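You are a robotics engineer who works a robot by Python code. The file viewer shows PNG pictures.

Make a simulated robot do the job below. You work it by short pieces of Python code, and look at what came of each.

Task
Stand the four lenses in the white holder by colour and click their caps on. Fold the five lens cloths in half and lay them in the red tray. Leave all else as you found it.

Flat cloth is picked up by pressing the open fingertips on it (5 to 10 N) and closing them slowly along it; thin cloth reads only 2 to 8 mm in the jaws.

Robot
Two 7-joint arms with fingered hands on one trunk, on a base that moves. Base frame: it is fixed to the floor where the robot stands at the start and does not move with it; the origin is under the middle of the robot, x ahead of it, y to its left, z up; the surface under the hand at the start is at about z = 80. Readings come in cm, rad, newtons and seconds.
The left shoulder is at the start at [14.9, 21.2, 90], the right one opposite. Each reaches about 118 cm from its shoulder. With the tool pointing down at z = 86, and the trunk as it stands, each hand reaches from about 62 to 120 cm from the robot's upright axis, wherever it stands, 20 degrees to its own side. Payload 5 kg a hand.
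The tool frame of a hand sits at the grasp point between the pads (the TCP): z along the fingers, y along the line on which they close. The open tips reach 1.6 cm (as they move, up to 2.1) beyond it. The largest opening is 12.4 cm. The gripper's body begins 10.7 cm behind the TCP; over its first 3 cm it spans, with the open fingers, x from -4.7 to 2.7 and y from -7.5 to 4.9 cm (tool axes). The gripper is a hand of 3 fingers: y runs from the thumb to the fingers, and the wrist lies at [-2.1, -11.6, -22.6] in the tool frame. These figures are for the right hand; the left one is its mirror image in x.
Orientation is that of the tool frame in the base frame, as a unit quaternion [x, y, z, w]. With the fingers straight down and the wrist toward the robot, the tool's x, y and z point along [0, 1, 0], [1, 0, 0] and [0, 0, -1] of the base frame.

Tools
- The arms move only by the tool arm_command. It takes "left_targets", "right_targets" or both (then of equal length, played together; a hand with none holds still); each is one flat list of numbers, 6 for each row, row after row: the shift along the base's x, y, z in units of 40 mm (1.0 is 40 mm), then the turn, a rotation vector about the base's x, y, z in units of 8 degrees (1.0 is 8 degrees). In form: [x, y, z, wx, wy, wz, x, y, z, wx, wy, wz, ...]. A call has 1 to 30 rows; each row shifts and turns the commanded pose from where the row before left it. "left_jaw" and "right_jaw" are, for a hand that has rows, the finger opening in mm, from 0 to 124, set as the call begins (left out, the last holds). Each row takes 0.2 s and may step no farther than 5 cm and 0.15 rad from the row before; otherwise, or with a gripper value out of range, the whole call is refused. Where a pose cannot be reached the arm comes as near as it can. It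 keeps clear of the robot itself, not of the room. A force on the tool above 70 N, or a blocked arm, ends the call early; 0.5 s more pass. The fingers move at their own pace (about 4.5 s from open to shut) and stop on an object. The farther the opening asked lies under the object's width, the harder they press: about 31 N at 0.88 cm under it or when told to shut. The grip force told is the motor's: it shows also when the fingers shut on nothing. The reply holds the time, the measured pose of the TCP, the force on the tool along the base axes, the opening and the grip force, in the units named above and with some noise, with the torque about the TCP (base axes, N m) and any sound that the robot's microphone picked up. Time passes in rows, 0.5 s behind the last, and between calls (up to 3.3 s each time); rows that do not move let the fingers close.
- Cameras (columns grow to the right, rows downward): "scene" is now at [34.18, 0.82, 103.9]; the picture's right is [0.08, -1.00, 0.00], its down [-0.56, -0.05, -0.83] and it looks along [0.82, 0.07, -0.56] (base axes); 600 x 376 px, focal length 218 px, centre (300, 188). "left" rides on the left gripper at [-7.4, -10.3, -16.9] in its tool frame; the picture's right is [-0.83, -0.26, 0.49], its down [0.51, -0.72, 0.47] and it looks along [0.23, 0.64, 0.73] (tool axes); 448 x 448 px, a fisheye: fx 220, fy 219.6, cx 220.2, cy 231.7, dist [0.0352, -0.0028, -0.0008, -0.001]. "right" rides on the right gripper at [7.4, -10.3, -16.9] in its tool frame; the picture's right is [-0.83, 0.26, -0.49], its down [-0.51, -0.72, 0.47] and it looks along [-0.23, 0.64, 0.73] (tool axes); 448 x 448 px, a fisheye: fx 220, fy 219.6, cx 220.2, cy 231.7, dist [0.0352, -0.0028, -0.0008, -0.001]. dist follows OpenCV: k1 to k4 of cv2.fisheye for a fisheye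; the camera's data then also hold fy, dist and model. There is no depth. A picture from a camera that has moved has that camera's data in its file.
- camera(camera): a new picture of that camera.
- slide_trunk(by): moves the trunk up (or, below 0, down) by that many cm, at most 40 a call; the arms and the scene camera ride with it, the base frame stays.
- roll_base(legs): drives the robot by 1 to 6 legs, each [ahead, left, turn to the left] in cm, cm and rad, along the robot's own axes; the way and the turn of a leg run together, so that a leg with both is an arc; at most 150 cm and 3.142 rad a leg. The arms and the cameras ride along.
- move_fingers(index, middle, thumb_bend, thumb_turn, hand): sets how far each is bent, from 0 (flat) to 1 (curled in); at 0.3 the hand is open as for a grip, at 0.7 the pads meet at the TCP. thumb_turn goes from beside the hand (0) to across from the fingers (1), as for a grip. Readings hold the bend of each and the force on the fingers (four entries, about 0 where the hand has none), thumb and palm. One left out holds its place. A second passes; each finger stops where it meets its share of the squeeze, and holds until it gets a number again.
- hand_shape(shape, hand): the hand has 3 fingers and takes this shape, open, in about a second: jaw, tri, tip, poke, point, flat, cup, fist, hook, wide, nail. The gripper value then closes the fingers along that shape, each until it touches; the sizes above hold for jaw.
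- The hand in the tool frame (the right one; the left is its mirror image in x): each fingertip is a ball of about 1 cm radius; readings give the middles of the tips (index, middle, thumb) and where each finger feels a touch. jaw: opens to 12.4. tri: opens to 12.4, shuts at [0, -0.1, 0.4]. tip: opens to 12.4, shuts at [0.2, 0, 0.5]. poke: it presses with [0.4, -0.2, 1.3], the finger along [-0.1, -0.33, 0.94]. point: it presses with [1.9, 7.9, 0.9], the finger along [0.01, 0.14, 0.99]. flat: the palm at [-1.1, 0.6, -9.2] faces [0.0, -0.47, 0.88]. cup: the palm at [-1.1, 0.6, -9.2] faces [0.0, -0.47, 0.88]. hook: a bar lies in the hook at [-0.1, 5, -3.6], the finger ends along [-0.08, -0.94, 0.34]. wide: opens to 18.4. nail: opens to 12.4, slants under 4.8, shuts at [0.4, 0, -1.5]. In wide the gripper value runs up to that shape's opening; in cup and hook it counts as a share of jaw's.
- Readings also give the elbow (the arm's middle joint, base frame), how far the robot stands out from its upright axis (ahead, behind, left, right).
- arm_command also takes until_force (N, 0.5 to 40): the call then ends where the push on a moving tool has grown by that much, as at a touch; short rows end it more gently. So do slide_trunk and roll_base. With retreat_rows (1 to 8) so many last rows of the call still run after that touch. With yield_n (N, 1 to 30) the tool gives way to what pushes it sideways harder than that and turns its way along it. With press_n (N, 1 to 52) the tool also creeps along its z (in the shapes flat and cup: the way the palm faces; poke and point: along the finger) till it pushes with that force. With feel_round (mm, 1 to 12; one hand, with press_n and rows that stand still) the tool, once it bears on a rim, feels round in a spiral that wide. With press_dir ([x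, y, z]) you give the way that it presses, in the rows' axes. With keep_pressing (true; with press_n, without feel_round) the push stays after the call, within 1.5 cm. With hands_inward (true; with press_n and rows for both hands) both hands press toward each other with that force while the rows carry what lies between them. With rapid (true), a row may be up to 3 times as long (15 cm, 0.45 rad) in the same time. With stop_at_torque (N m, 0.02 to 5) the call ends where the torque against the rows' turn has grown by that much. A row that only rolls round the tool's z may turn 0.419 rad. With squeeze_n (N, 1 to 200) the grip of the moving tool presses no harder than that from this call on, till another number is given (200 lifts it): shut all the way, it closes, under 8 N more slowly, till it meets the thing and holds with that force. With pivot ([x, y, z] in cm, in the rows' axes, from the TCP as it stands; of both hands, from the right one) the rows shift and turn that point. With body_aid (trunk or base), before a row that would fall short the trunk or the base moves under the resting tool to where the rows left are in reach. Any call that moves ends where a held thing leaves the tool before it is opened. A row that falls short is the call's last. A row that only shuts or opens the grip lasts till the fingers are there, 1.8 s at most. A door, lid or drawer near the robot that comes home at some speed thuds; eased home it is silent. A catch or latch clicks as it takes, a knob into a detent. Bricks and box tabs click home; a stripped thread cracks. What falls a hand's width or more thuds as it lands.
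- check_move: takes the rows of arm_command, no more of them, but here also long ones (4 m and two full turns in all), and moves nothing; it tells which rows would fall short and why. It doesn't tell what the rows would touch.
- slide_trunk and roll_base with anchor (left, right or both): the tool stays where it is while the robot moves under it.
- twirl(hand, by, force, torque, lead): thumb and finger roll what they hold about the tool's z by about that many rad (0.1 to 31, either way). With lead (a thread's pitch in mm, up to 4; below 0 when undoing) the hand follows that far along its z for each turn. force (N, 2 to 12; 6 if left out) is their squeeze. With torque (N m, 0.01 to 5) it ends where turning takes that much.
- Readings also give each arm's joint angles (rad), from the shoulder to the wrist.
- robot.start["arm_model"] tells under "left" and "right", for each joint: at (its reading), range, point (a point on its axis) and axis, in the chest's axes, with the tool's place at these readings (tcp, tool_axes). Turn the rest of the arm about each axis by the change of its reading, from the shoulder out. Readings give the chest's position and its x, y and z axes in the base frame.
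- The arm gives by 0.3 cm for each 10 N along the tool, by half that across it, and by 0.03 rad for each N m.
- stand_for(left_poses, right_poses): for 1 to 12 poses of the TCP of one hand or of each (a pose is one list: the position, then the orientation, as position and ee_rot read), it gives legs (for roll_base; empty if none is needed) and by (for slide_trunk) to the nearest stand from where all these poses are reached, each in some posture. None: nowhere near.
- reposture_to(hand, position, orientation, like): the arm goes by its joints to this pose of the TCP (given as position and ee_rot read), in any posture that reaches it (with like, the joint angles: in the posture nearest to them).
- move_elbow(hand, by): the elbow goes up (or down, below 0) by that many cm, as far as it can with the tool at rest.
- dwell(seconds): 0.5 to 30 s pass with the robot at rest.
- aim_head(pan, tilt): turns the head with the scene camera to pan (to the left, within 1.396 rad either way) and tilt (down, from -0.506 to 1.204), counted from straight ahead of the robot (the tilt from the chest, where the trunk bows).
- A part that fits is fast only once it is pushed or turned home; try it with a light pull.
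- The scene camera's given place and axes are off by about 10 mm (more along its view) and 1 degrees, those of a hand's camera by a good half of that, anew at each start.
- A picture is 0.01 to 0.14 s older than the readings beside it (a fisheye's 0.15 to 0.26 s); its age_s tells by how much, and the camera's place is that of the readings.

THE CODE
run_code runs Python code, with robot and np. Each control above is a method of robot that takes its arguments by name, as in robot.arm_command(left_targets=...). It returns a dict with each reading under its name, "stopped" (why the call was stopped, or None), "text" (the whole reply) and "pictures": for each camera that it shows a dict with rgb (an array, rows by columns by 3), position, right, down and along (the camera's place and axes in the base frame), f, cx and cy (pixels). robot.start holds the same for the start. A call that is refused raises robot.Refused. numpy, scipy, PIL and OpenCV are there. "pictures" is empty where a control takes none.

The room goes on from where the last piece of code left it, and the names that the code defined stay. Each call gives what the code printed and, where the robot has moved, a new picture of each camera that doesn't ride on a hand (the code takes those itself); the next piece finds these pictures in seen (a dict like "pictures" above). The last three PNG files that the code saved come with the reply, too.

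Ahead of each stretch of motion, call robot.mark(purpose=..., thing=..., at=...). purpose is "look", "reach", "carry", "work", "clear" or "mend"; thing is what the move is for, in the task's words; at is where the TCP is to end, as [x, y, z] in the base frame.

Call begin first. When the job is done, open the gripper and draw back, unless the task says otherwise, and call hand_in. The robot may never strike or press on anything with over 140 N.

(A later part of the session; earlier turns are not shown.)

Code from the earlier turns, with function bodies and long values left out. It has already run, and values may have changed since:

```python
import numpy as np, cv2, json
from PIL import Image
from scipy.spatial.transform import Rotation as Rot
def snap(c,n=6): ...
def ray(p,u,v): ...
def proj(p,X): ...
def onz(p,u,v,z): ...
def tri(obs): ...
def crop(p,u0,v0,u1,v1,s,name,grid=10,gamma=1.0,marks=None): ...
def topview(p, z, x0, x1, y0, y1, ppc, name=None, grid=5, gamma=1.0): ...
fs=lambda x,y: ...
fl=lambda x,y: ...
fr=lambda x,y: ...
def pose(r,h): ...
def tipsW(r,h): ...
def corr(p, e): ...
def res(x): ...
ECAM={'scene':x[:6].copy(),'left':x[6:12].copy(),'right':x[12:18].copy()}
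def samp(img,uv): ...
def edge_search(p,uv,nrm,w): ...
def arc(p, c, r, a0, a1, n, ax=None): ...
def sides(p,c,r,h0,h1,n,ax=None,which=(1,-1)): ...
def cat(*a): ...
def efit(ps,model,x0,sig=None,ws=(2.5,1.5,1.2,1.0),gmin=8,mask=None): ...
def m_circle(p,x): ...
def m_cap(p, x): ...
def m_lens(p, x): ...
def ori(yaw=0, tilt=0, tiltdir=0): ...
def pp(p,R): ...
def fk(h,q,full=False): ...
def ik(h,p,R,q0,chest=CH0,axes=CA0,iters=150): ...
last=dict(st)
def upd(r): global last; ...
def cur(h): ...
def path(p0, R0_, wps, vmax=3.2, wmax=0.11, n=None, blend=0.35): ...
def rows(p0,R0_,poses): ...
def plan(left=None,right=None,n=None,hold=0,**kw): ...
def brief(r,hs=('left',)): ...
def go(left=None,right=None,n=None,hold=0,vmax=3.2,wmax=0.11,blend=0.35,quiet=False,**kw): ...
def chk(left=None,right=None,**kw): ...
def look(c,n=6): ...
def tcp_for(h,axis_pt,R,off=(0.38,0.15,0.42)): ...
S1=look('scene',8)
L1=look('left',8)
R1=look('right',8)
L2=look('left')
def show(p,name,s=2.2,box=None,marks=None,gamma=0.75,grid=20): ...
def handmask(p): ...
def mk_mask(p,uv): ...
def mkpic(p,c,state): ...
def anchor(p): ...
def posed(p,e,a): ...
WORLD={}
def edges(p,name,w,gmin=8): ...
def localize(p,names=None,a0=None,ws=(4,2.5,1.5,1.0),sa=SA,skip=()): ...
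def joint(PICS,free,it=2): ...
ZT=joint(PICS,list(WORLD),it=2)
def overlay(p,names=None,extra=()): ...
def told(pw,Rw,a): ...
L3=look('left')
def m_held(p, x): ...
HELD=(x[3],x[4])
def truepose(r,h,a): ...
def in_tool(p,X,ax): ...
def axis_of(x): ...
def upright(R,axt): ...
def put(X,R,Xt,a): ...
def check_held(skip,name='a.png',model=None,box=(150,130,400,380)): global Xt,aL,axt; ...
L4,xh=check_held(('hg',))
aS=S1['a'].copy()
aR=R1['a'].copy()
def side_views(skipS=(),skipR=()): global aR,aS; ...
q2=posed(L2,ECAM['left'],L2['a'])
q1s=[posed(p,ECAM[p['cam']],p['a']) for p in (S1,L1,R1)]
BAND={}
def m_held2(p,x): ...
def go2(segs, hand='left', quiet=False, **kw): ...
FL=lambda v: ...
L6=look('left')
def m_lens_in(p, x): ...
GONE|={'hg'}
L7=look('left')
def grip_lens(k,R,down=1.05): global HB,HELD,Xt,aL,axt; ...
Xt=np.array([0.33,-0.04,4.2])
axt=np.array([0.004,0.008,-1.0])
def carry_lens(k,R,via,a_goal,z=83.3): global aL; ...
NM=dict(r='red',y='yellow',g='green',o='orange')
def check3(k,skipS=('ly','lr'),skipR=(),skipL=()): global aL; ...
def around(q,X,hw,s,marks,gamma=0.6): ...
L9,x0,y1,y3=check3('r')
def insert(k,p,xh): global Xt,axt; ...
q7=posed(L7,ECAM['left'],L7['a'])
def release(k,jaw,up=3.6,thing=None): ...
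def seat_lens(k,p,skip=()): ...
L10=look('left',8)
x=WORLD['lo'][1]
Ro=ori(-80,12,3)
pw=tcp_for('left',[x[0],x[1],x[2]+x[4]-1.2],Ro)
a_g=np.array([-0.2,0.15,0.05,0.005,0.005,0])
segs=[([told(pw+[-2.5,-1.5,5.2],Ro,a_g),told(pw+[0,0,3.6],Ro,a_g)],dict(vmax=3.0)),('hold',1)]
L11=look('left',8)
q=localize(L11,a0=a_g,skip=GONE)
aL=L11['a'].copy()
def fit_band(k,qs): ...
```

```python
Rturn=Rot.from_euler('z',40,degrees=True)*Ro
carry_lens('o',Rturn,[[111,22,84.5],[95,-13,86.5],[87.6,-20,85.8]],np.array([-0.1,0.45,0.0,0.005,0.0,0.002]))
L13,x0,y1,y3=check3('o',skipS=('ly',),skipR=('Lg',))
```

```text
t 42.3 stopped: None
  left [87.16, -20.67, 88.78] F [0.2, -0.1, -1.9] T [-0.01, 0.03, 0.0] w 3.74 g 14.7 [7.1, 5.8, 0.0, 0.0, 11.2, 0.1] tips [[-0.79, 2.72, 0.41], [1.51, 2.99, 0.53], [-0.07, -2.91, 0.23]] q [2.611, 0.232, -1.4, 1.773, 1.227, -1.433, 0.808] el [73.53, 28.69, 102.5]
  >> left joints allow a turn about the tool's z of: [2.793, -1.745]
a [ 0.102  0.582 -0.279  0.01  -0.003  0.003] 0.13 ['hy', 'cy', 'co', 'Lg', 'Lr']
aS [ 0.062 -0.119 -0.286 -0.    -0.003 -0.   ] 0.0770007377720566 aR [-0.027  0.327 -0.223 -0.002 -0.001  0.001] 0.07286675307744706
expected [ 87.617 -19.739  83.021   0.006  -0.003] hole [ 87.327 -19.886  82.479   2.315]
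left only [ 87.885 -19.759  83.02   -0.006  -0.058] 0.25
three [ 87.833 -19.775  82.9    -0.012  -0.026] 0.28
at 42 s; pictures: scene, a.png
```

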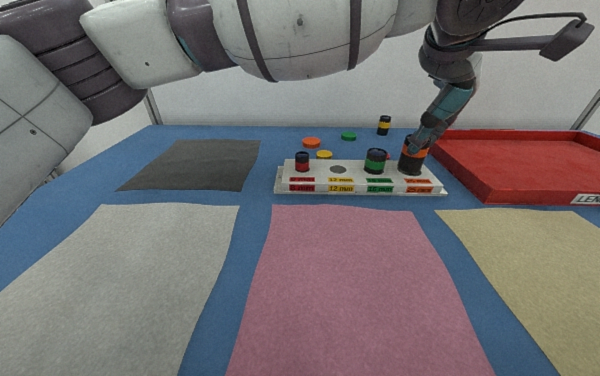

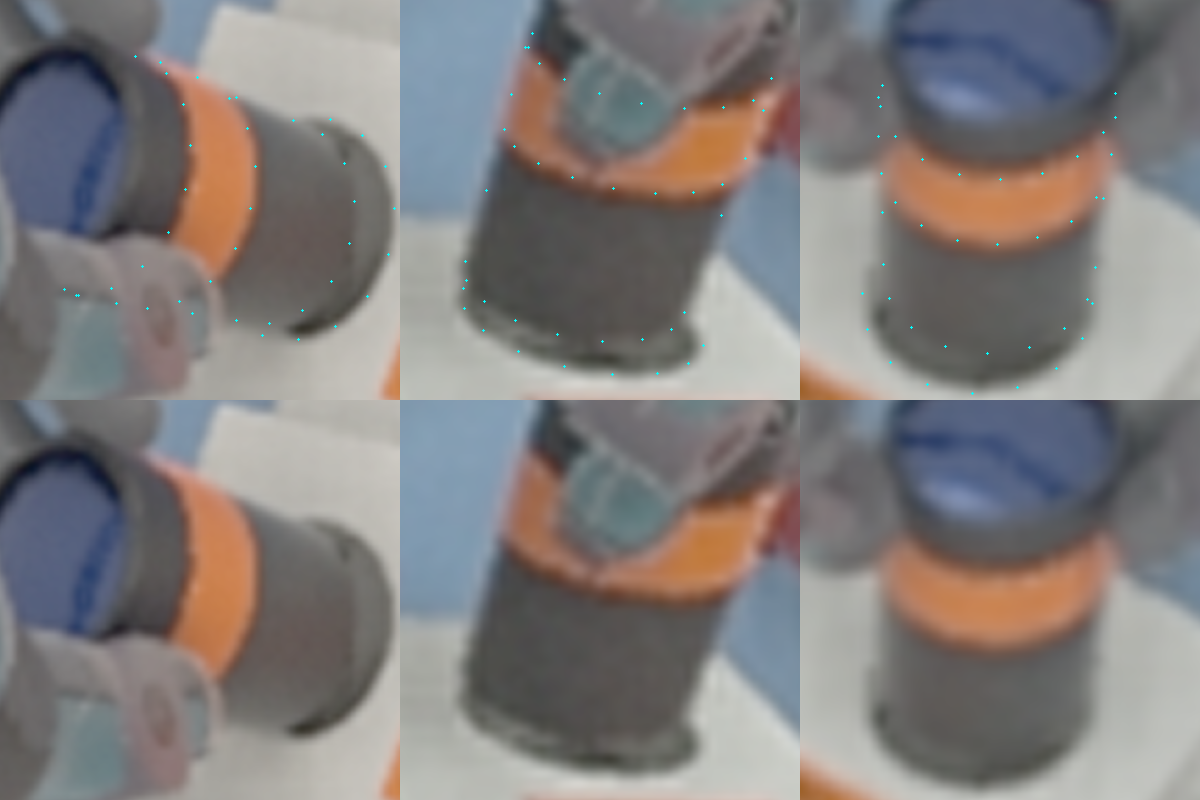

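```python
def m_rect(p,x,n=10): # cx,cy,z,half along table x, half along table y, angle
    c,s=np.cos(x[5]),np.sin(x[5]); ex=np.array([c,s,0]); ey=np.array([-s,c,0]); C0=np.array(x[:3]); P_=[];T=[]
    for sg in(1,-1):
        ny=max(4,int(x[4]*0+n)); 
        for t in np.linspace(-1,1,n): P_.append(C0+sg*x[3]*ex+t*(x[4]-0.35)*ey); T.append(ey)
        for t in np.linspace(-1,1,max(3,n//3)): P_.append(C0+sg*x[4]*ey+t*(x[3]-0.35)*ex); T.append(ex)
    return np.array(P_),np.array(T)
def m_top(p,x): # holder top: the edges away from the camera only
    P_,T=m_rect(p,x,45); c,s=np.cos(x[5]),np.sin(x[5])
    return P_[:45],T[:45]
def Q(p): return posed(p,ECAM[p['cam']],p['a'])
good=[Q(p) for p in (L2,L3,L4,L6,L9,L1,R1,S1)]
_=topview(Q(L2),82.48,78,95,-27,9,30,'b.png',grid=2)
ang=np.arctan2(WORLD['ho'][1][0]-WORLD['hr'][1][0],WORLD['hr'][1][1]-WORLD['ho'][1][1]); print(np.degrees(ang))
```

```text
3.297938019148133
at 42 s; pictures: b.png
```

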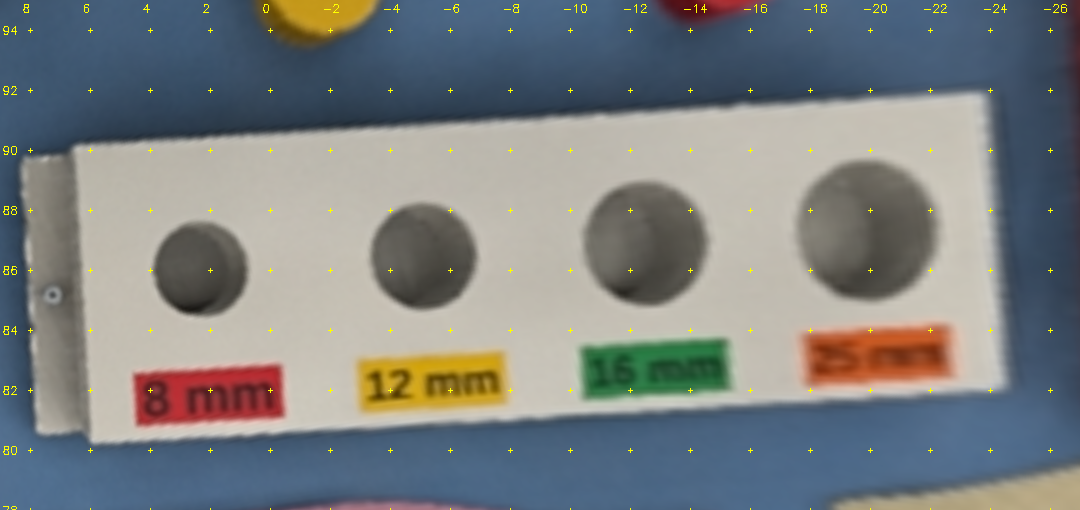

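```python
mr=lambda p,x:m_rect(p,x,14)
for k,(cx,cy) in zip('rygo',((81.85,2.05),(82.28,-5.4),(82.7,-12.85),(83.15,-20.2))):
    y,e=efit(good[:7],mr,[cx,cy,82.49,0.87,2.47,ang],sig=[1,1,.01,.2,.2,.003],mask=mk_mask,ws=(1.5,1,1)); print(k,y,e)
    WORLD['t'+k]=[mr,y]
def m_back(p,x): # back edge of holder top
    c,s=np.cos(x[3]),np.sin(x[3]); t=np.linspace(-14.5,14.5,50)[:,None]; ey=np.array([-s,c,0])
    return np.array(x[:3])+t*ey,np.tile(ey,(50,1))
y,e=efit(good[:7],m_back,[91.05,-8.65,82.48,ang],sig=[1,.01,.01,.003],mask=mk_mask,ws=(1.5,1,1)); print(y,e); WORLD['bk']=[m_back,y]
def m_right(p,x):
    c,s=np.cos(x[3]),np.sin(x[3]); t=np.linspace(-4.5,4.5,20)[:,None]; ex=np.array([c,s,0])
    return np.array(x[:3])+t*ex,np.tile(ex,(20,1))
y,e=efit(good[:6],m_right,[87.0,-24.2,82.48,ang],sig=[.01,1,.01,.003],mask=mk_mask,ws=(1.5,1,1)); print(y,e); WORLD['rt']=[m_right,y]
def check3(k,skipS=(),skipR=(),skipL=(),model=None,x0=None,sig=(.5,.5,0.2,0.03,0.03)):
    global aL
    p=look('left'); q=localize(p,a0=aL,skip=GONE|{'h'+k}|set(skipL)); aL=p['a'].copy(); print('a',aL,round(p['rms'],2),p['names'])
    s,qs_,r_,qr=side_views(('h'+k,'rt')+tuple(skipS),('h'+k,'rt')+tuple(skipR)); print('aS',aS,round(s['rms'],2),'aR',aR,round(r_['rms'],2))
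    P_,R=truepose(last,'left',aL); X=P_+R.apply(Xt); v=R.apply(axt); x0=np.array([*X,-v[1],v[0]]); print('expected',x0,'hole',WORLD['h'+k][1])
    mb=lambda p,x:cat(m_held2(p,x),arc(p,x[:3],HELD[0]-0.03,-80,80,14,axis_of(x)))
    y1,e=efit([q],m_held2,x0,sig=[.5,.5,0.03,0.02,0.02],mask=mk_mask,ws=(2,1.5,1.0)); print('left only',y1,round(e,2))
    y3,e=efit([q,qs_,qr],m_held2,x0,sig=sig,mask=mk_mask,ws=(2,1.5,1.0,1.0)); print('three',y3,round(e,2))
    h=WORLD['h'+k][1]
    ims=[around(qq,y3[:3]+[0,0,2],hw,200/hw,list(proj(qq,m_held2(qq,y3)[0][::3]))+list(proj(qq,arc(qq,y3[:3],HELD[0],-90,90,9,axis_of(y3))[0]))+list(proj(qq,arc(qq,h[:3],h[3],-90,90,9)[0])),0.5) for qq,hw in((q,40),(qs_,22),(qr,25))]
    ims2=[around(qq,y3[:3]+[0,0,2],hw,200/hw,None,0.5) for qq,hw in((q,40),(qs_,22),(qr,25))]
    Image.fromarray(np.vstack([np.hstack(ims),np.hstack(ims2)])).save('a.png')
    return p,x0,y1,y3
L13,x0,y1,y3=check3('o',skipS=('ly',),skipR=('Lg',))
_=show(L13,'b.png',3,(100,150,440,448),marks=overlay(L13,[n for n in WORLD if n not in GONE]))
```

```text
r [81.869  2.07  82.583  0.859  2.442  0.06 ] 0.23213120847142182
y [82.306 -5.332 82.584  0.854  2.414  0.059] 0.2665432797307968
g [ 82.752 -12.745  82.58    0.859   2.428   0.059] 0.20643478655928416
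o [ 83.187 -20.106  82.596   0.85    2.391   0.06 ] 0.244130606877198
[91.066 -8.65  82.472  0.058] 0.13851116506958527
[ 87.    -24.118  82.526   0.06 ] 0.1885996225227639
a [ 0.038  0.572 -0.158  0.006 -0.003  0.002] 0.11 ['hy', 'cy', 'co', 'Lg', 'Lr', 'ty', 'tg', 'to', 'bk', 'rt']
aS [ 0.042 -0.034 -0.132 -0.004 -0.001 -0.   ] 0.11 aR [-0.154  0.355 -0.212 -0.002 -0.002 -0.001] 0.1
expected [ 87.554 -19.772  83.14    0.002  -0.003] hole [ 87.327 -19.886  82.479   2.315]
left only [ 87.823 -19.797  83.139  -0.012  -0.059] 0.21
three [ 87.766 -19.787  82.993  -0.013  -0.024] 0.27
at 42 s; pictures: a.png, b.png
```

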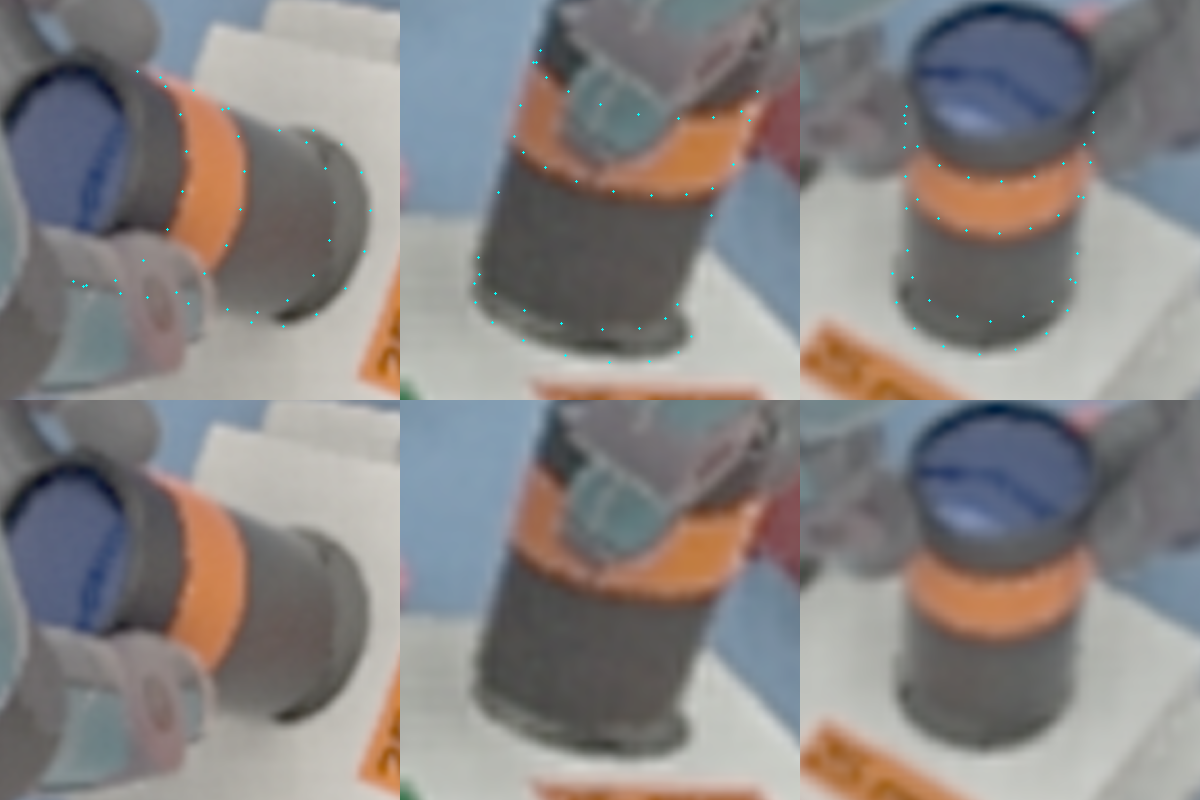

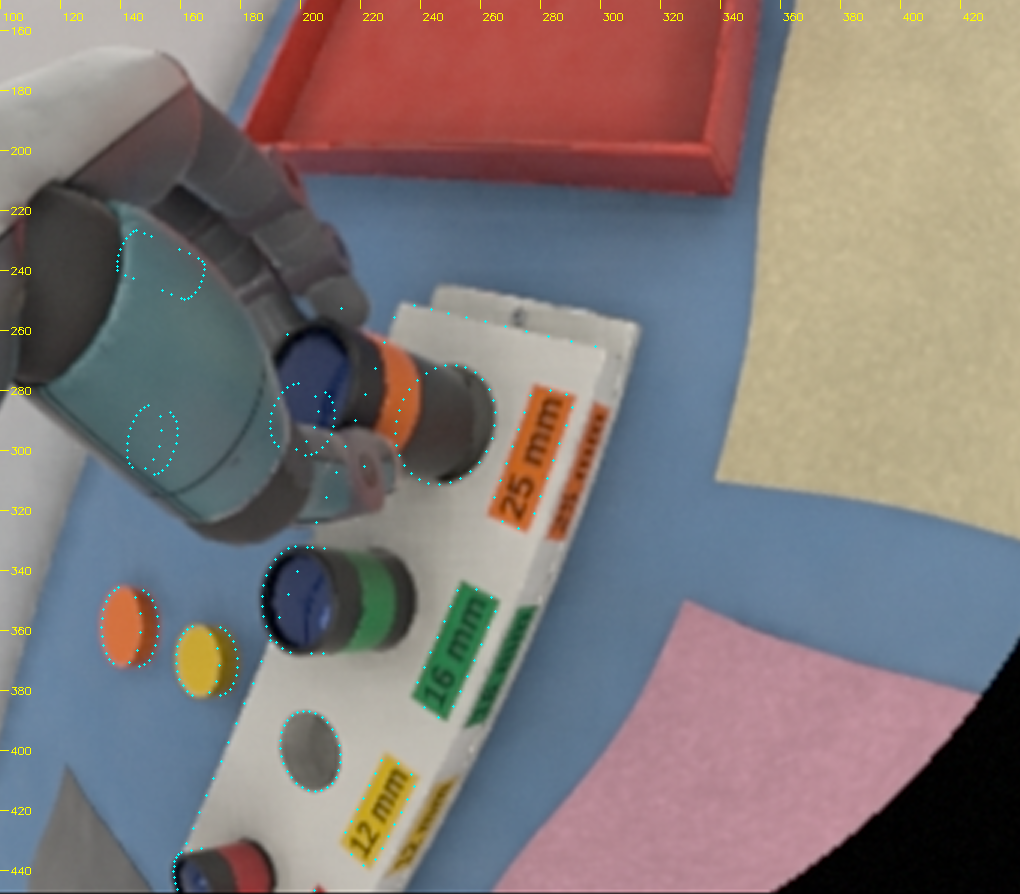

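```python
def insert(k,p,xh):
    global Xt,axt
    h=WORLD['h'+k][1]
    Xt,axt=in_tool(p,xh[:3],axis_of(xh)); Rn=upright(truepose(last,'left',aL)[1],axt)
    r=go(left=[put([h[0],h[1],min(xh[2],83.0)-0.1],Rn,Xt,aL),put([h[0],h[1],80.2],Rn,Xt,aL)],n=9,until_force=4,blend=0.1)
    P_,R=truepose(last,'left',aL); print('bottom',P_+R.apply(Xt))
insert('o',L13,np.array([87.72,-19.79,83.0,-0.005,-0.02]))
```

```text
t 44.6 stopped: stopped in row 9 (left hand): the force on the tool changed by as much as was asked; the commanded pose now lies on the row's line, as far along as the tool got
  left [86.89, -20.81, 86.55] F [0.3, -0.2, -1.6] T [-0.01, 0.05, -0.01] w 3.74 g 13.8 [6.8, 6.0, 0.0, 0.0, 11.7, 0.0] tips [[-0.79, 2.72, 0.41], [1.51, 2.99, 0.53], [0.14, -2.93, 0.31]] q [2.585, 0.229, -1.414, 1.785, 1.211, -1.429, 0.82] el [73.81, 28.61, 101.29]
  >> left joints allow a turn about the tool's z of: [2.967, -1.92]
  >> stopped in row 9 (left hand): the force on the tool changed by as much as was asked; the commanded pose now lies on the row's line, as far along as the tool got
bottom [ 87.36  -19.897  80.764]
at 45 s; pictures: scene
```

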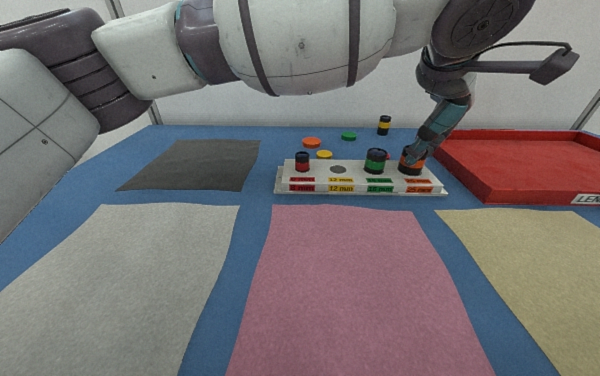

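```python
release('o',53)
L14=look('left',8); seat_lens('o',L14)
x=WORLD['ly'][1]; Ry=ori(-74,12,3)
pw=tcp_for('left',[x[0],x[1],x[2]+x[4]-1.1],Ry)
robot.mark(purpose='reach',thing='yellow lens',at=FL(pw))
a_g=np.array([-0.35,0.55,-0.1,0.004,0.0,-0.002])
segs=[([told(pw+[-3,0,5.2],Ry,a_g),told(pw+[0,0,3.5],Ry,a_g)],dict(vmax=3.0)),('hold',1)]
go2(segs,check=True)
```

```text
o in holder [ 87.364 -19.785  80.68    2.233   6.371] 0.42 hole [ 87.327 -19.886] [-0.059  0.527 -0.123  0.006 -0.003  0.001]
12 every row is in reach
left fingertips at the last pose, as now bent (base frame): [[114.5, -25.2, 87.9], [116.8, -24.5, 88.3], [113.3, -17.9, 87.8]]
at 47 s; pictures: scene
```

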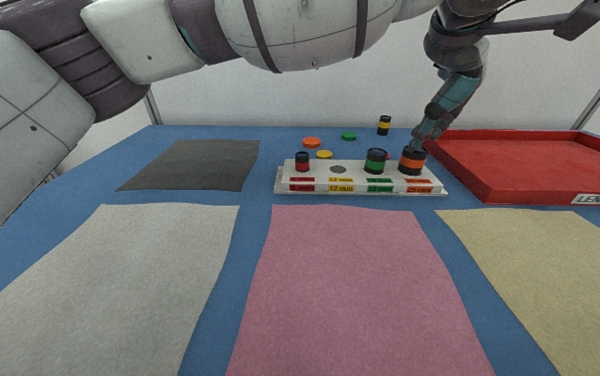

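```python
r=go2(segs,left_jaw=50)
L15=look('left',8); q=localize(L15,a0=a_g,skip=GONE); print(L15['a'],L15['rms'],L15['names'])
print(efit([q],m_lens,WORLD['ly'][1],sig=[1,1,.01,.01,.01],mask=mk_mask),WORLD['ly'][1])
_=show(L15,'a.png',2.5,marks=overlay(L15,[n for n in WORLD if n not in GONE]))
```

```text
t 49.8 stopped: None
  left [114.23, -21.48, 88.24] F [0.0, 0.2, 0.0] T [-0.04, 0.0, -0.01] w 5.1 g 0.0 [0.1, 0.1, 0.0, 0.1, 0.0, 0.0] tips [[-0.92, 3.48, 0.41], [1.6, 3.45, 0.49], [-0.02, -3.57, 0.31]] q [2.489, -0.035, -1.251, 0.714, 1.63, -1.183, -0.621] el [74.9, 16.09, 97.5]
  >> left joints allow a turn about the tool's z of: [0.175, -2.269]
[-0.422  0.738 -0.048  0.002  0.008 -0.002] 0.19725607499535708 ['cr', 'ly', 'cg']
(array([114.391, -20.9  ,  80.049,   1.585,   5.312]), np.float64(0.20191225315784167)) [114.381 -20.913  80.048   1.566   5.31 ]
at 50 s; pictures: scene, a.png
```

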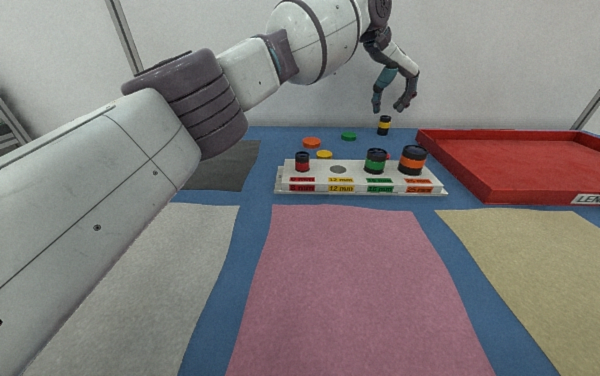

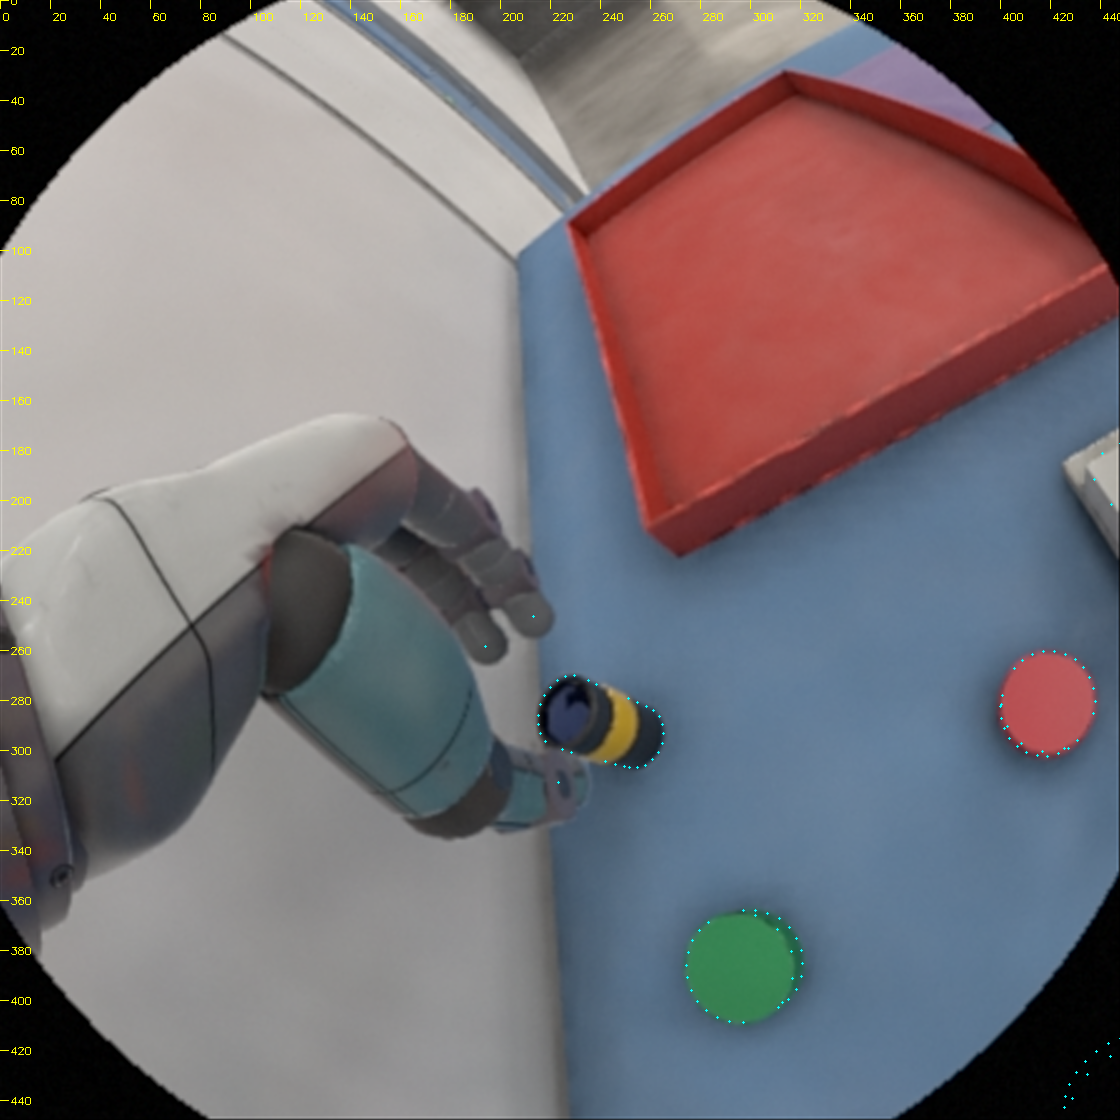

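```python
aL=L15['a'].copy(); aL[3:]=[0.004,0.003,-0.002]
fit_band('y',[q,q2]+q1s)
L16=grip_lens('y',Ry,down=1.1)
```

```text
band y [1.59  2.303 4.095] 0.18 [3.007 1.215]
t 52.9 stopped: None
  left [114.31, -21.61, 84.63] F [0.3, 0.3, -0.1] T [-0.05, 0.07, -0.04] w 2.7 g 9.7 [3.3, 5.2, 0.0, 0.1, 8.0, 0.0] tips [[-0.9, 2.16, 0.41], [1.53, 2.15, 0.48], [-0.11, -2.31, 0.28]] q [2.44, -0.017, -1.255, 0.759, 1.597, -1.152, -0.606] el [75.19, 16.9, 95.2]
  >> left joints allow a turn about the tool's z of: [0.349, -2.269]
a [-0.266  0.772 -0.172 -0.001  0.024  0.   ] 0.2483589047994941 ['cr', 'cg']
outline [114.258 -20.719  80.055  -0.      0.037] 0.13 [114.381 -20.913  80.048]
band [114.37  -20.785  80.049  -0.003  -0.003] 0.14
both [114.281 -20.723  80.056   0.003   0.016] 0.15
in tool [-0.532 -0.245  4.372] [ 0.193  0.052 -0.98 ]
at 53 s; pictures: scene, a.png
```

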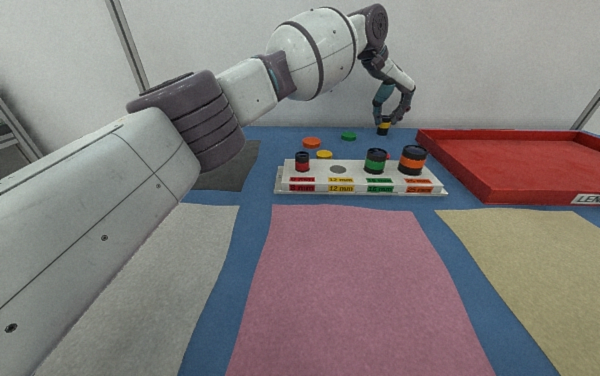

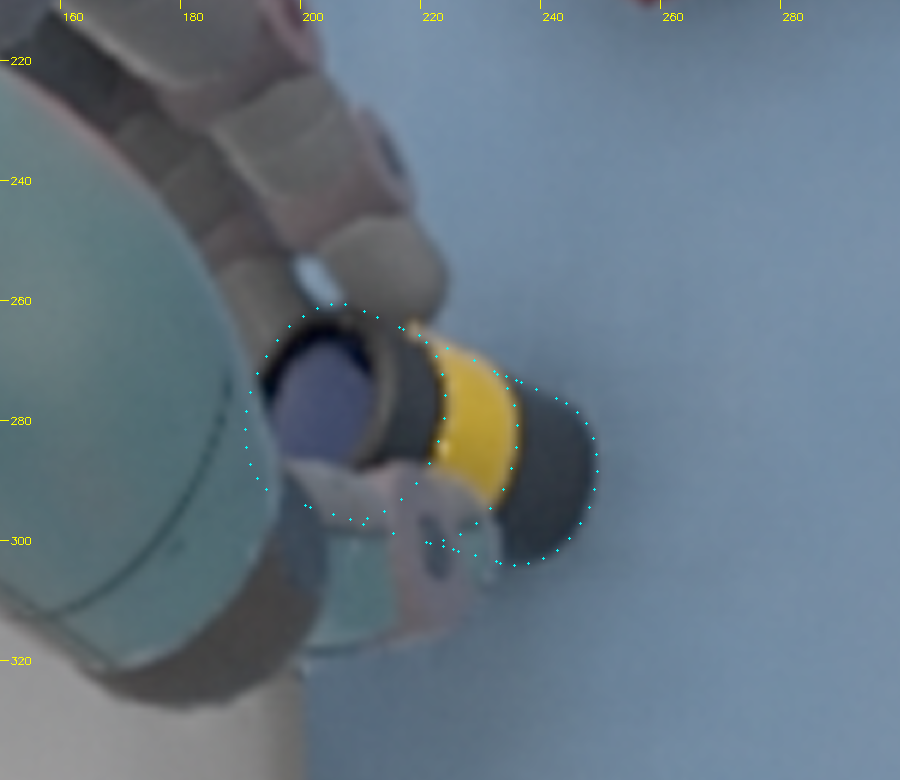

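```python
aL=np.array([-0.42,0.74,-0.05,0.004,0.003,-0.002]); Xt=np.array([-0.45,-0.08,4.5]); axt=np.array([0.2,0.03,-0.98])
Rturn=Rot.from_euler('z',35,degrees=True)*Ry
carry_lens('y',Rturn,[[112.5,-20,84.5],[89,-5.5,85.8]],np.array([0.0,0.42,-0.05,0.005,0.0,0.001]),z=83.3)
L17,x0,y1,y3=check3('y',skipR=('Lg','Lr','Lo'))
```

```text
t 56.5 stopped: None
  left [86.17, -5.87, 87.85] F [0.5, 0.1, -0.9] T [-0.03, 0.07, -0.03] w 2.63 g 14.0 [5.4, 6.4, 0.0, 0.0, 11.4, 0.1] tips [[-0.83, 2.03, 0.36], [1.61, 2.22, 0.58], [0.0, -2.4, 0.33]] q [2.594, 0.548, -1.389, 2.007, 1.276, -1.4, 0.752] el [69.01, 43.1, 100.81]
  >> left joints allow a turn about the tool's z of: [3.142, -1.745]
a [-0.076  0.345 -0.004  0.001  0.001 -0.   ] 0.13 ['cr', 'Lg', 'Lr', 'tr', 'ty', 'tg', 'to', 'bk', 'rt', 'Lo']
aS [ 0.071 -0.045 -0.119 -0.002 -0.    -0.001] 0.17 aR [-0.312  0.229  0.058 -0.002 -0.001 -0.   ] 0.09
expected [86.416 -5.229 83.344 -0.005  0.003] hole [86.472 -5.106 82.48   1.74 ]
left only [86.526 -5.193 83.342 -0.003 -0.029] 0.14
three [86.482 -5.128 83.283  0.002 -0.013] 0.31
at 57 s; pictures: scene, a.png
```

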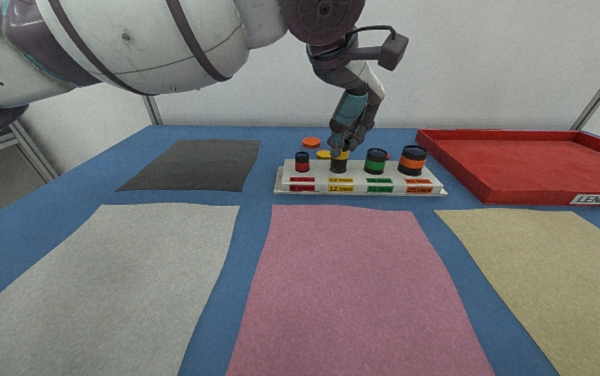

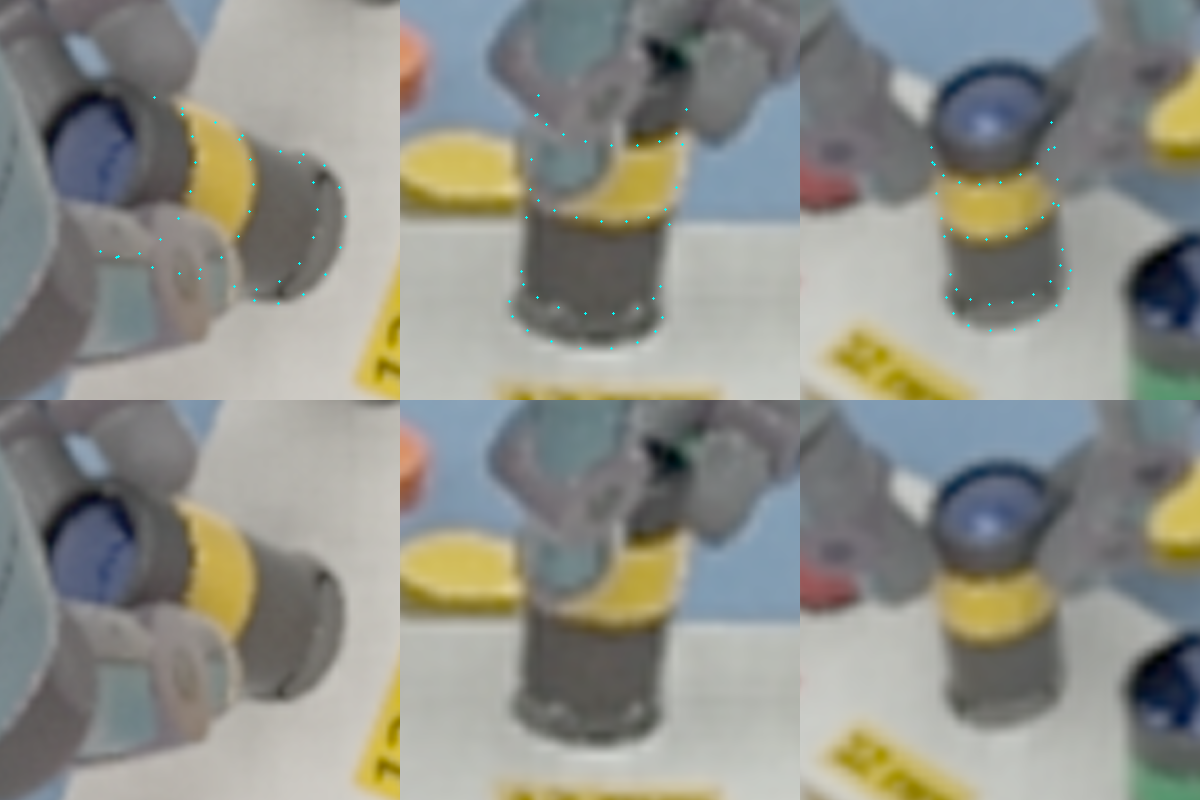

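```python
insert('y',L17,np.array([86.49,-5.16,83.28,0.0,-0.012]))
```

```text
t 58.8 stopped: stopped in row 9 (left hand): the force on the tool changed by as much as was asked; the commanded pose now lies on the row's line, as far along as the tool got
  left [86.18, -5.86, 85.46] F [0.2, -0.1, 0.3] T [-0.01, 0.03, -0.01] w 2.65 g 14.3 [5.5, 7.7, 0.1, 0.0, 12.7, 0.1] tips [[-0.83, 2.03, 0.36], [1.61, 2.22, 0.58], [0.0, -2.4, 0.33]] q [2.569, 0.555, -1.414, 2.025, 1.248, -1.377, 0.768] el [69.19, 43.41, 99.8]
  >> left joints allow a turn about the tool's z of: [3.491, -2.269]
  >> stopped in row 9 (left hand): the force on the tool changed by as much as was asked; the commanded pose now lies on the row's line, as far along as the tool got
bottom [86.463 -5.157 80.886]
at 59 s; pictures: scene
```

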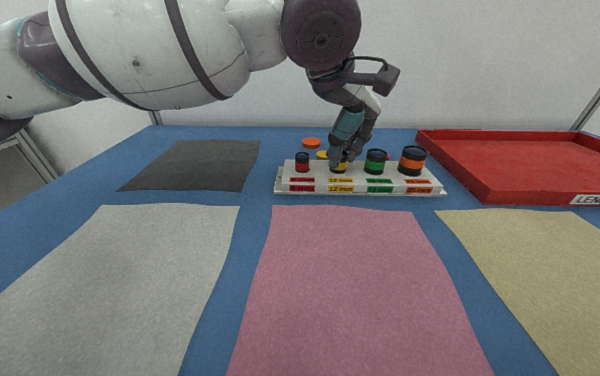

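```python
release('y',50)
L18=look('left',8); seat_lens('y',L18)
x=WORLD['cy'][1]; Rc1=ori(-50,1.7,-50)
pw=tcp_for('left',[x[0],x[1],ZT+1.0],Rc1,(0.35,0.12,0.45))
robot.mark(purpose='reach',thing='yellow cap',at=FL(pw))
a_g=np.array([-0.2,0.35,0.0,0.005,0.003,-0.001])
segs=[([told(pw+[-1.2,0,6.6],Rc1,a_g),told(pw+[0,0,2.8],Rc1,a_g)],dict(vmax=2.6)),('hold',1)]
r=go2(segs,left_jaw=54)
L19=look('left',8); q=localize(L19,a0=a_g,skip=GONE); print(L19['a'],L19['rms'],L19['names'])
print(efit([q],m_cap,WORLD['cy'][1],sig=[1,1,.01,.01,.01],mask=mk_mask),WORLD['cy'][1])
_=show(L19,'a.png',3.5,(120,100,448,420),marks=overlay(L19,[n for n in WORLD if n not in GONE]))
```

```text
y in holder [86.722 -5.096 80.681  1.579  5.311] 0.13 hole [86.472 -5.106] [-0.097  0.329 -0.095  0.003 -0.     0.001]
t 63.2 stopped: None
  left [96.18, -2.94, 84.27] F [0.2, 0.4, 0.0] T [-0.07, 0.02, -0.03] w 5.33 g 0.0 [0.1, 0.0, 0.0, 0.0, 0.0, 0.0] tips [[-0.92, 3.71, 0.53], [1.54, 3.68, 0.46], [-0.02, -3.81, 0.44]] q [2.431, 0.592, -1.326, 1.714, 1.494, -1.192, 0.281] el [69.08, 44.99, 94.29]
  >> left joints allow a turn about the tool's z of: [2.793, -3.142]
[-0.265  0.458  0.106  0.003  0.001 -0.002] 0.21760919192576894 ['cr', 'cy', 'Lg', 'Lr', 'tr', 'ty', 'tg', 'to', 'bk', 'rt', 'Lo', 'Ly']
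(array([96.248, -2.523, 81.239,  1.988,  1.177]), np.float64(0.22363459143792488)) [96.281 -2.489 81.238  1.946  1.176]
at 63 s; pictures: scene, a.png
```

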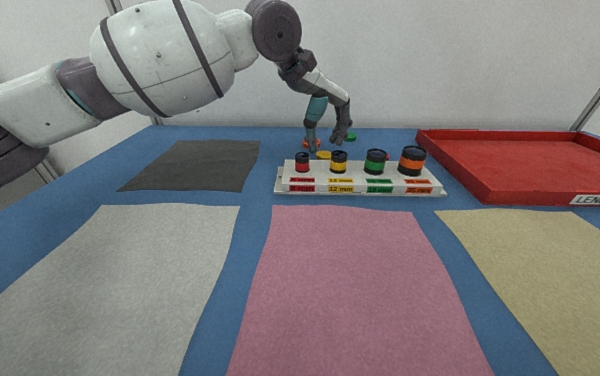

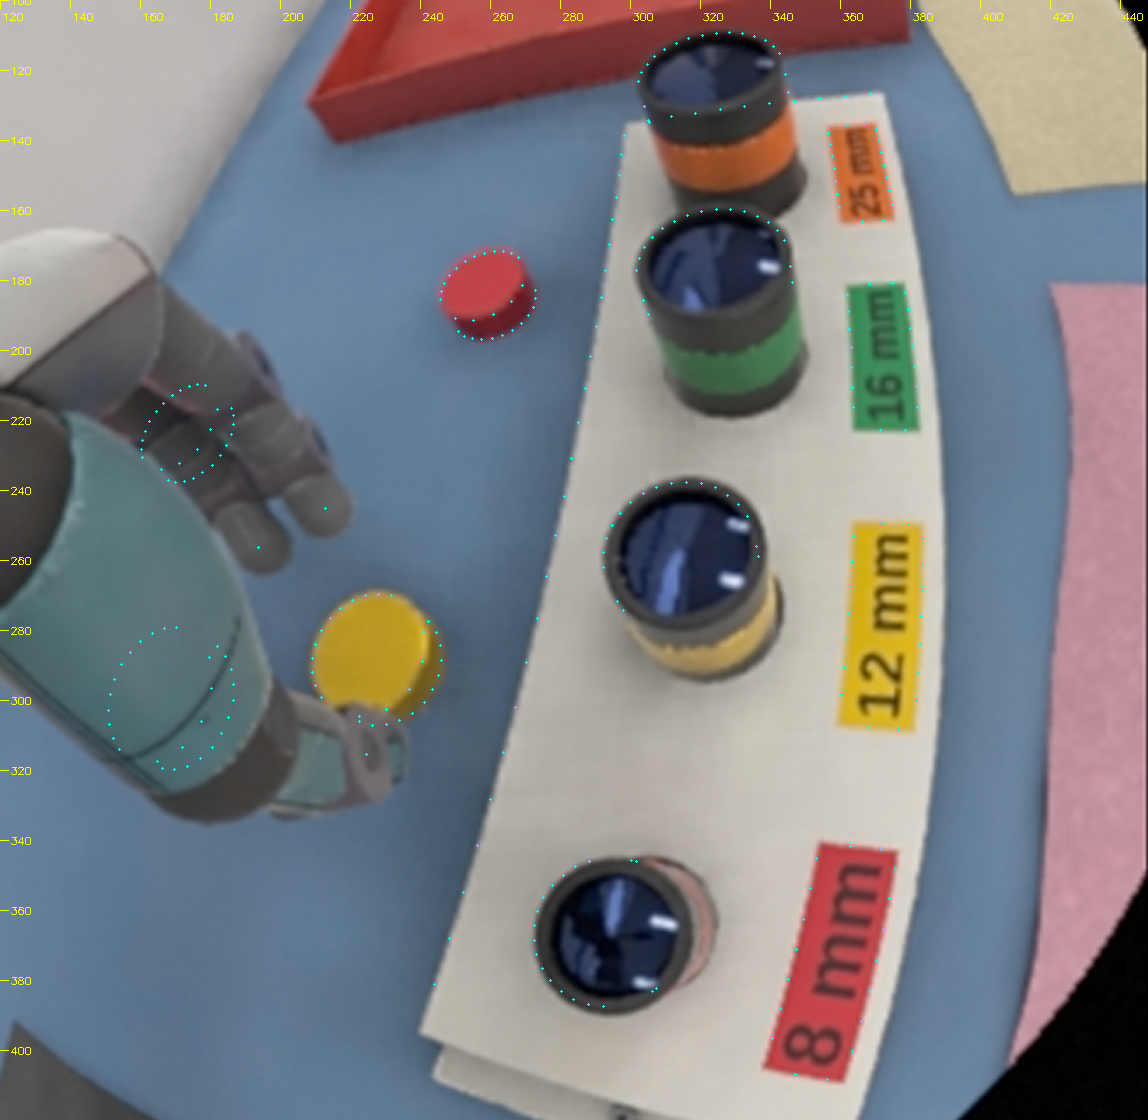

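```python
LN=['Lr','Ly','Lg','Lo']
q19=localize(L19,a0=L19['a'],skip=GONE|set(LN)); q18=localize(L18,a0=L18['a'],skip=GONE|set(LN)); print(L19['a'],L19['rms'],L18['a'],L18['rms'])
s,qs_,r_,qr=side_views(LN+['rt'],LN+['rt']); S19,R19=s,r_
for k in 'rygo':
    y0=WORLD['L'+k][1].copy(); y0[3]=WORLD['l'+k][1][3]
    y,e=efit([q19,q18,qs_,qr],m_lens_in,y0,sig=[.3,.3,.2,.05,.001],mask=mk_mask,ws=(2,1.5,1,1))
    y2,e2=efit([q19],m_lens_in,y,sig=[.3,.3,.01,.1,.001],mask=mk_mask,ws=(1.5,1,1))
    print(k,y,round(e,2),y2,round(e2,2),'hole',WORLD['h'+k][1][:2]); WORLD['L'+k][1]=y
aL=L19['a'].copy()
def touch_cap(k,R):
    x=WORLD['c'+k][1]
    pw=tcp_for('left',[x[0],x[1],ZT+1.0],R,(0.35,0.12,0.45))
    go(left=[told(pw+[0,0,1.2],R,aL),told(pw+[0,0,-0.6],R,aL)],n=8,until_force=3.5,blend=0.1)
    print('true tips',(tipsW(last,'left')+aL[:3]).round(2).tolist())
touch_cap('y',Rc1)
```

```text
[-0.256  0.46   0.117  0.005  0.005 -0.002] 0.1648733898678462 [-0.12   0.345 -0.044  0.004  0.001  0.002] 0.07818529162873723
r [86.083  2.395 80.746  1.469  4.939] 0.3 [86.072  2.378 80.746  1.487  4.939] 0.23 hole [86.047  2.312]
y [86.6   -5.084 80.801  1.658  5.311] 0.29 [86.613 -5.088 80.801  1.669  5.311] 0.14 hole [86.472 -5.106]
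g [ 86.9   -12.433  80.77    1.922   5.73 ] 0.35 [ 86.909 -12.298  80.769   1.961   5.73 ] 0.47 hole [ 86.902 -12.503]
o [ 87.424 -19.782  80.738   2.173   6.371] 0.29 [ 87.427 -19.741  80.738   2.17    6.371] 0.31 hole [ 87.327 -19.886]
t 65.3 stopped: stopped in row 8 (left hand): the force on the tool changed by as much as was asked; the commanded pose now lies on the row's line, as far along as the tool got
  left [96.12, -3.02, 81.65] F [0.3, 0.4, 0.0] T [-0.08, 0.03, -0.04] w 5.33 g 0.0 [0.0, 0.0, 0.1, 0.0, 0.2, 0.1] tips [[-0.92, 3.71, 0.53], [1.54, 3.68, 0.46], [-0.02, -3.81, 0.44]] q [2.393, 0.602, -1.332, 1.738, 1.452, -1.164, 0.302] el [68.99, 45.39, 92.59]
  >> left joints allow a turn about the tool's z of: [2.967, -3.142]
  >> stopped in row 8 (left hand): the force on the tool changed by as much as was asked; the commanded pose now lies on the row's line, as far along as the tool got
true tips [[97.58, -5.99, 81.38], [99.43, -4.37, 81.44], [93.39, 0.31, 81.19]]
at 65 s; pictures: scene
```

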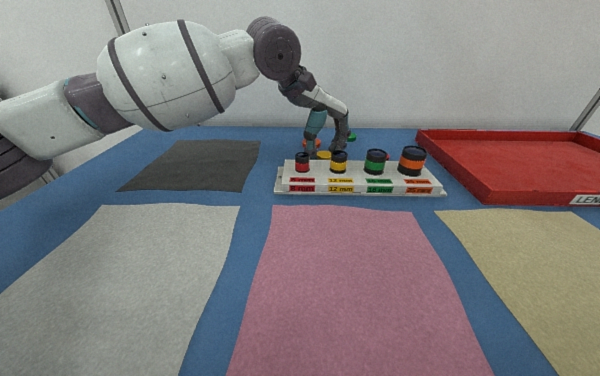

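```python
Rc1=ori(-50)
p0,R0_=cur('left'); Rt=told(p0,Rc1,aL)[1]
r=upd(robot.arm_command(left_targets=rows(p0,R0_,[(p0+[0,0,-0.12],Rt)])+[0.]*12,press_n=4)); brief(r)
print('true tips',(tipsW(last,'left')+aL[:3]).round(2).tolist())
```

```text
t 66.4 stopped: None
  left [96.05, -3.11, 81.44] F [0.3, 0.2, 2.3] T [-0.02, 0.05, -0.03] w 5.51 g 0.1 [0.1, 0.4, 0.0, 0.0, 2.1, 0.0] tips [[-0.92, 3.71, 0.53], [1.54, 3.68, 0.46], [-0.03, -3.8, 0.29]] q [2.396, 0.59, -1.337, 1.724, 1.466, -1.183, 0.281] el [69.31, 44.89, 92.79]
  >> left joints allow a turn about the tool's z of: [2.967, -3.142]
true tips [[97.45, -6.1, 81.07], [99.33, -4.51, 81.14], [93.35, 0.26, 81.23]]
at 66 s; pictures: scene
```

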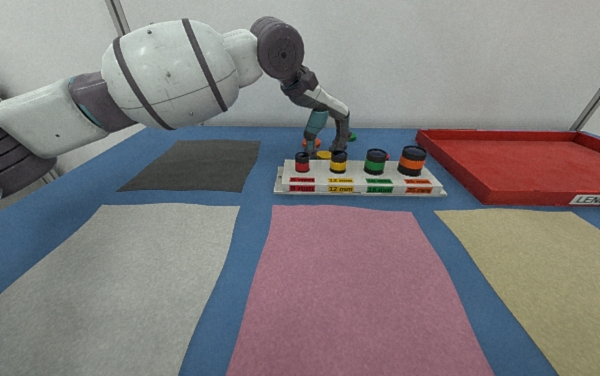

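```python
def close_cap(k,sq=18):
    x=WORLD['c'+k][1]
    r=upd(robot.arm_command(left_targets=[0.]*6*7,left_jaw=20*x[3]-22,squeeze_n=sq,press_n=3.5)); brief(r)
    print('true tips',(tipsW(last,'left')+aL[:3]).round(2).tolist())
def m_capH(p,x):
    ax=axis_of(x); r_,h=HELD; c=np.array(x[:3])   # x[:3] = centre of the cap's lower rim
    return cat(arc(p,c+h*ax,r_,0,354,60,ax),arc(p,c,r_,-80,80,28,ax))
def m_capS(p,x):
    ax=axis_of(x); r_,h=HELD; c=np.array(x[:3])
    return cat(arc(p,c+h*ax,r_,100,260,24,ax),arc(p,c,r_,-80,80,24,ax),arc(p,c+h*ax,r_,-60,60,14,ax))
def see_cap(k):
    global aL,Xt,axt,HELD
    x=WORLD['c'+k][1]; GONE.add('c'+k); HELD=(x[3],x[4])
    p=look('left',8); q=localize(p,a0=aL,skip=GONE); aL=p['a'].copy(); print('a',aL,p['rms'],p['names'])
    y,e=efit([q],m_capS,[x[0],x[1],ZT,0,0],sig=[.5,.5,0.02,0.02,0.02],mask=mk_mask,ws=(2,1.5,1,1)); print('cap',y,round(e,2),x[:2])
    Xt,axt=in_tool(p,y[:3],axis_of(y)); print('in tool',Xt,axt)
    a=around(q,y[:3]+[0,0,.6],40,7,list(proj(q,m_capS(q,y)[0]))); b=around(q,y[:3]+[0,0,.6],40,7,None)
    Image.fromarray(np.hstack([a,b])).save('a.png'); return p
close_cap('y'); L20=see_cap('y')
```

```text
t 68.8 stopped: None
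  left [96.06, -3.04, 81.5] F [-1.1, 1.1, 3.8] T [-0.03, 0.07, -0.02] w 3.12 g 18.0 [10.3, 8.0, 0.1, 0.0, 20.2, 0.0] tips [[-0.76, 2.19, 0.38], [1.53, 2.39, 0.49], [-0.03, -2.95, 0.3]] q [2.396, 0.59, -1.335, 1.723, 1.466, -1.185, 0.281] el [69.31, 44.89, 92.79]
  >> left joints allow a turn about the tool's z of: [2.967, -3.142]
true tips [[96.62, -4.75, 81.26], [98.51, -3.45, 81.16], [93.9, -0.33, 81.28]]
a [-0.191  0.366  0.106  0.003  0.001 -0.002] 0.1776169016352427 ['cr', 'Lg', 'Lr', 'tr', 'ty', 'tg', 'to', 'bk', 'rt', 'Lo', 'Ly']
cap [95.995 -2.303 80.049  0.011  0.045] 0.1 [96.281 -2.489]
in tool [ 0.328 -0.218  1.556] [ 0.032  0.045 -0.998]
at 69 s; pictures: scene, a.png
```

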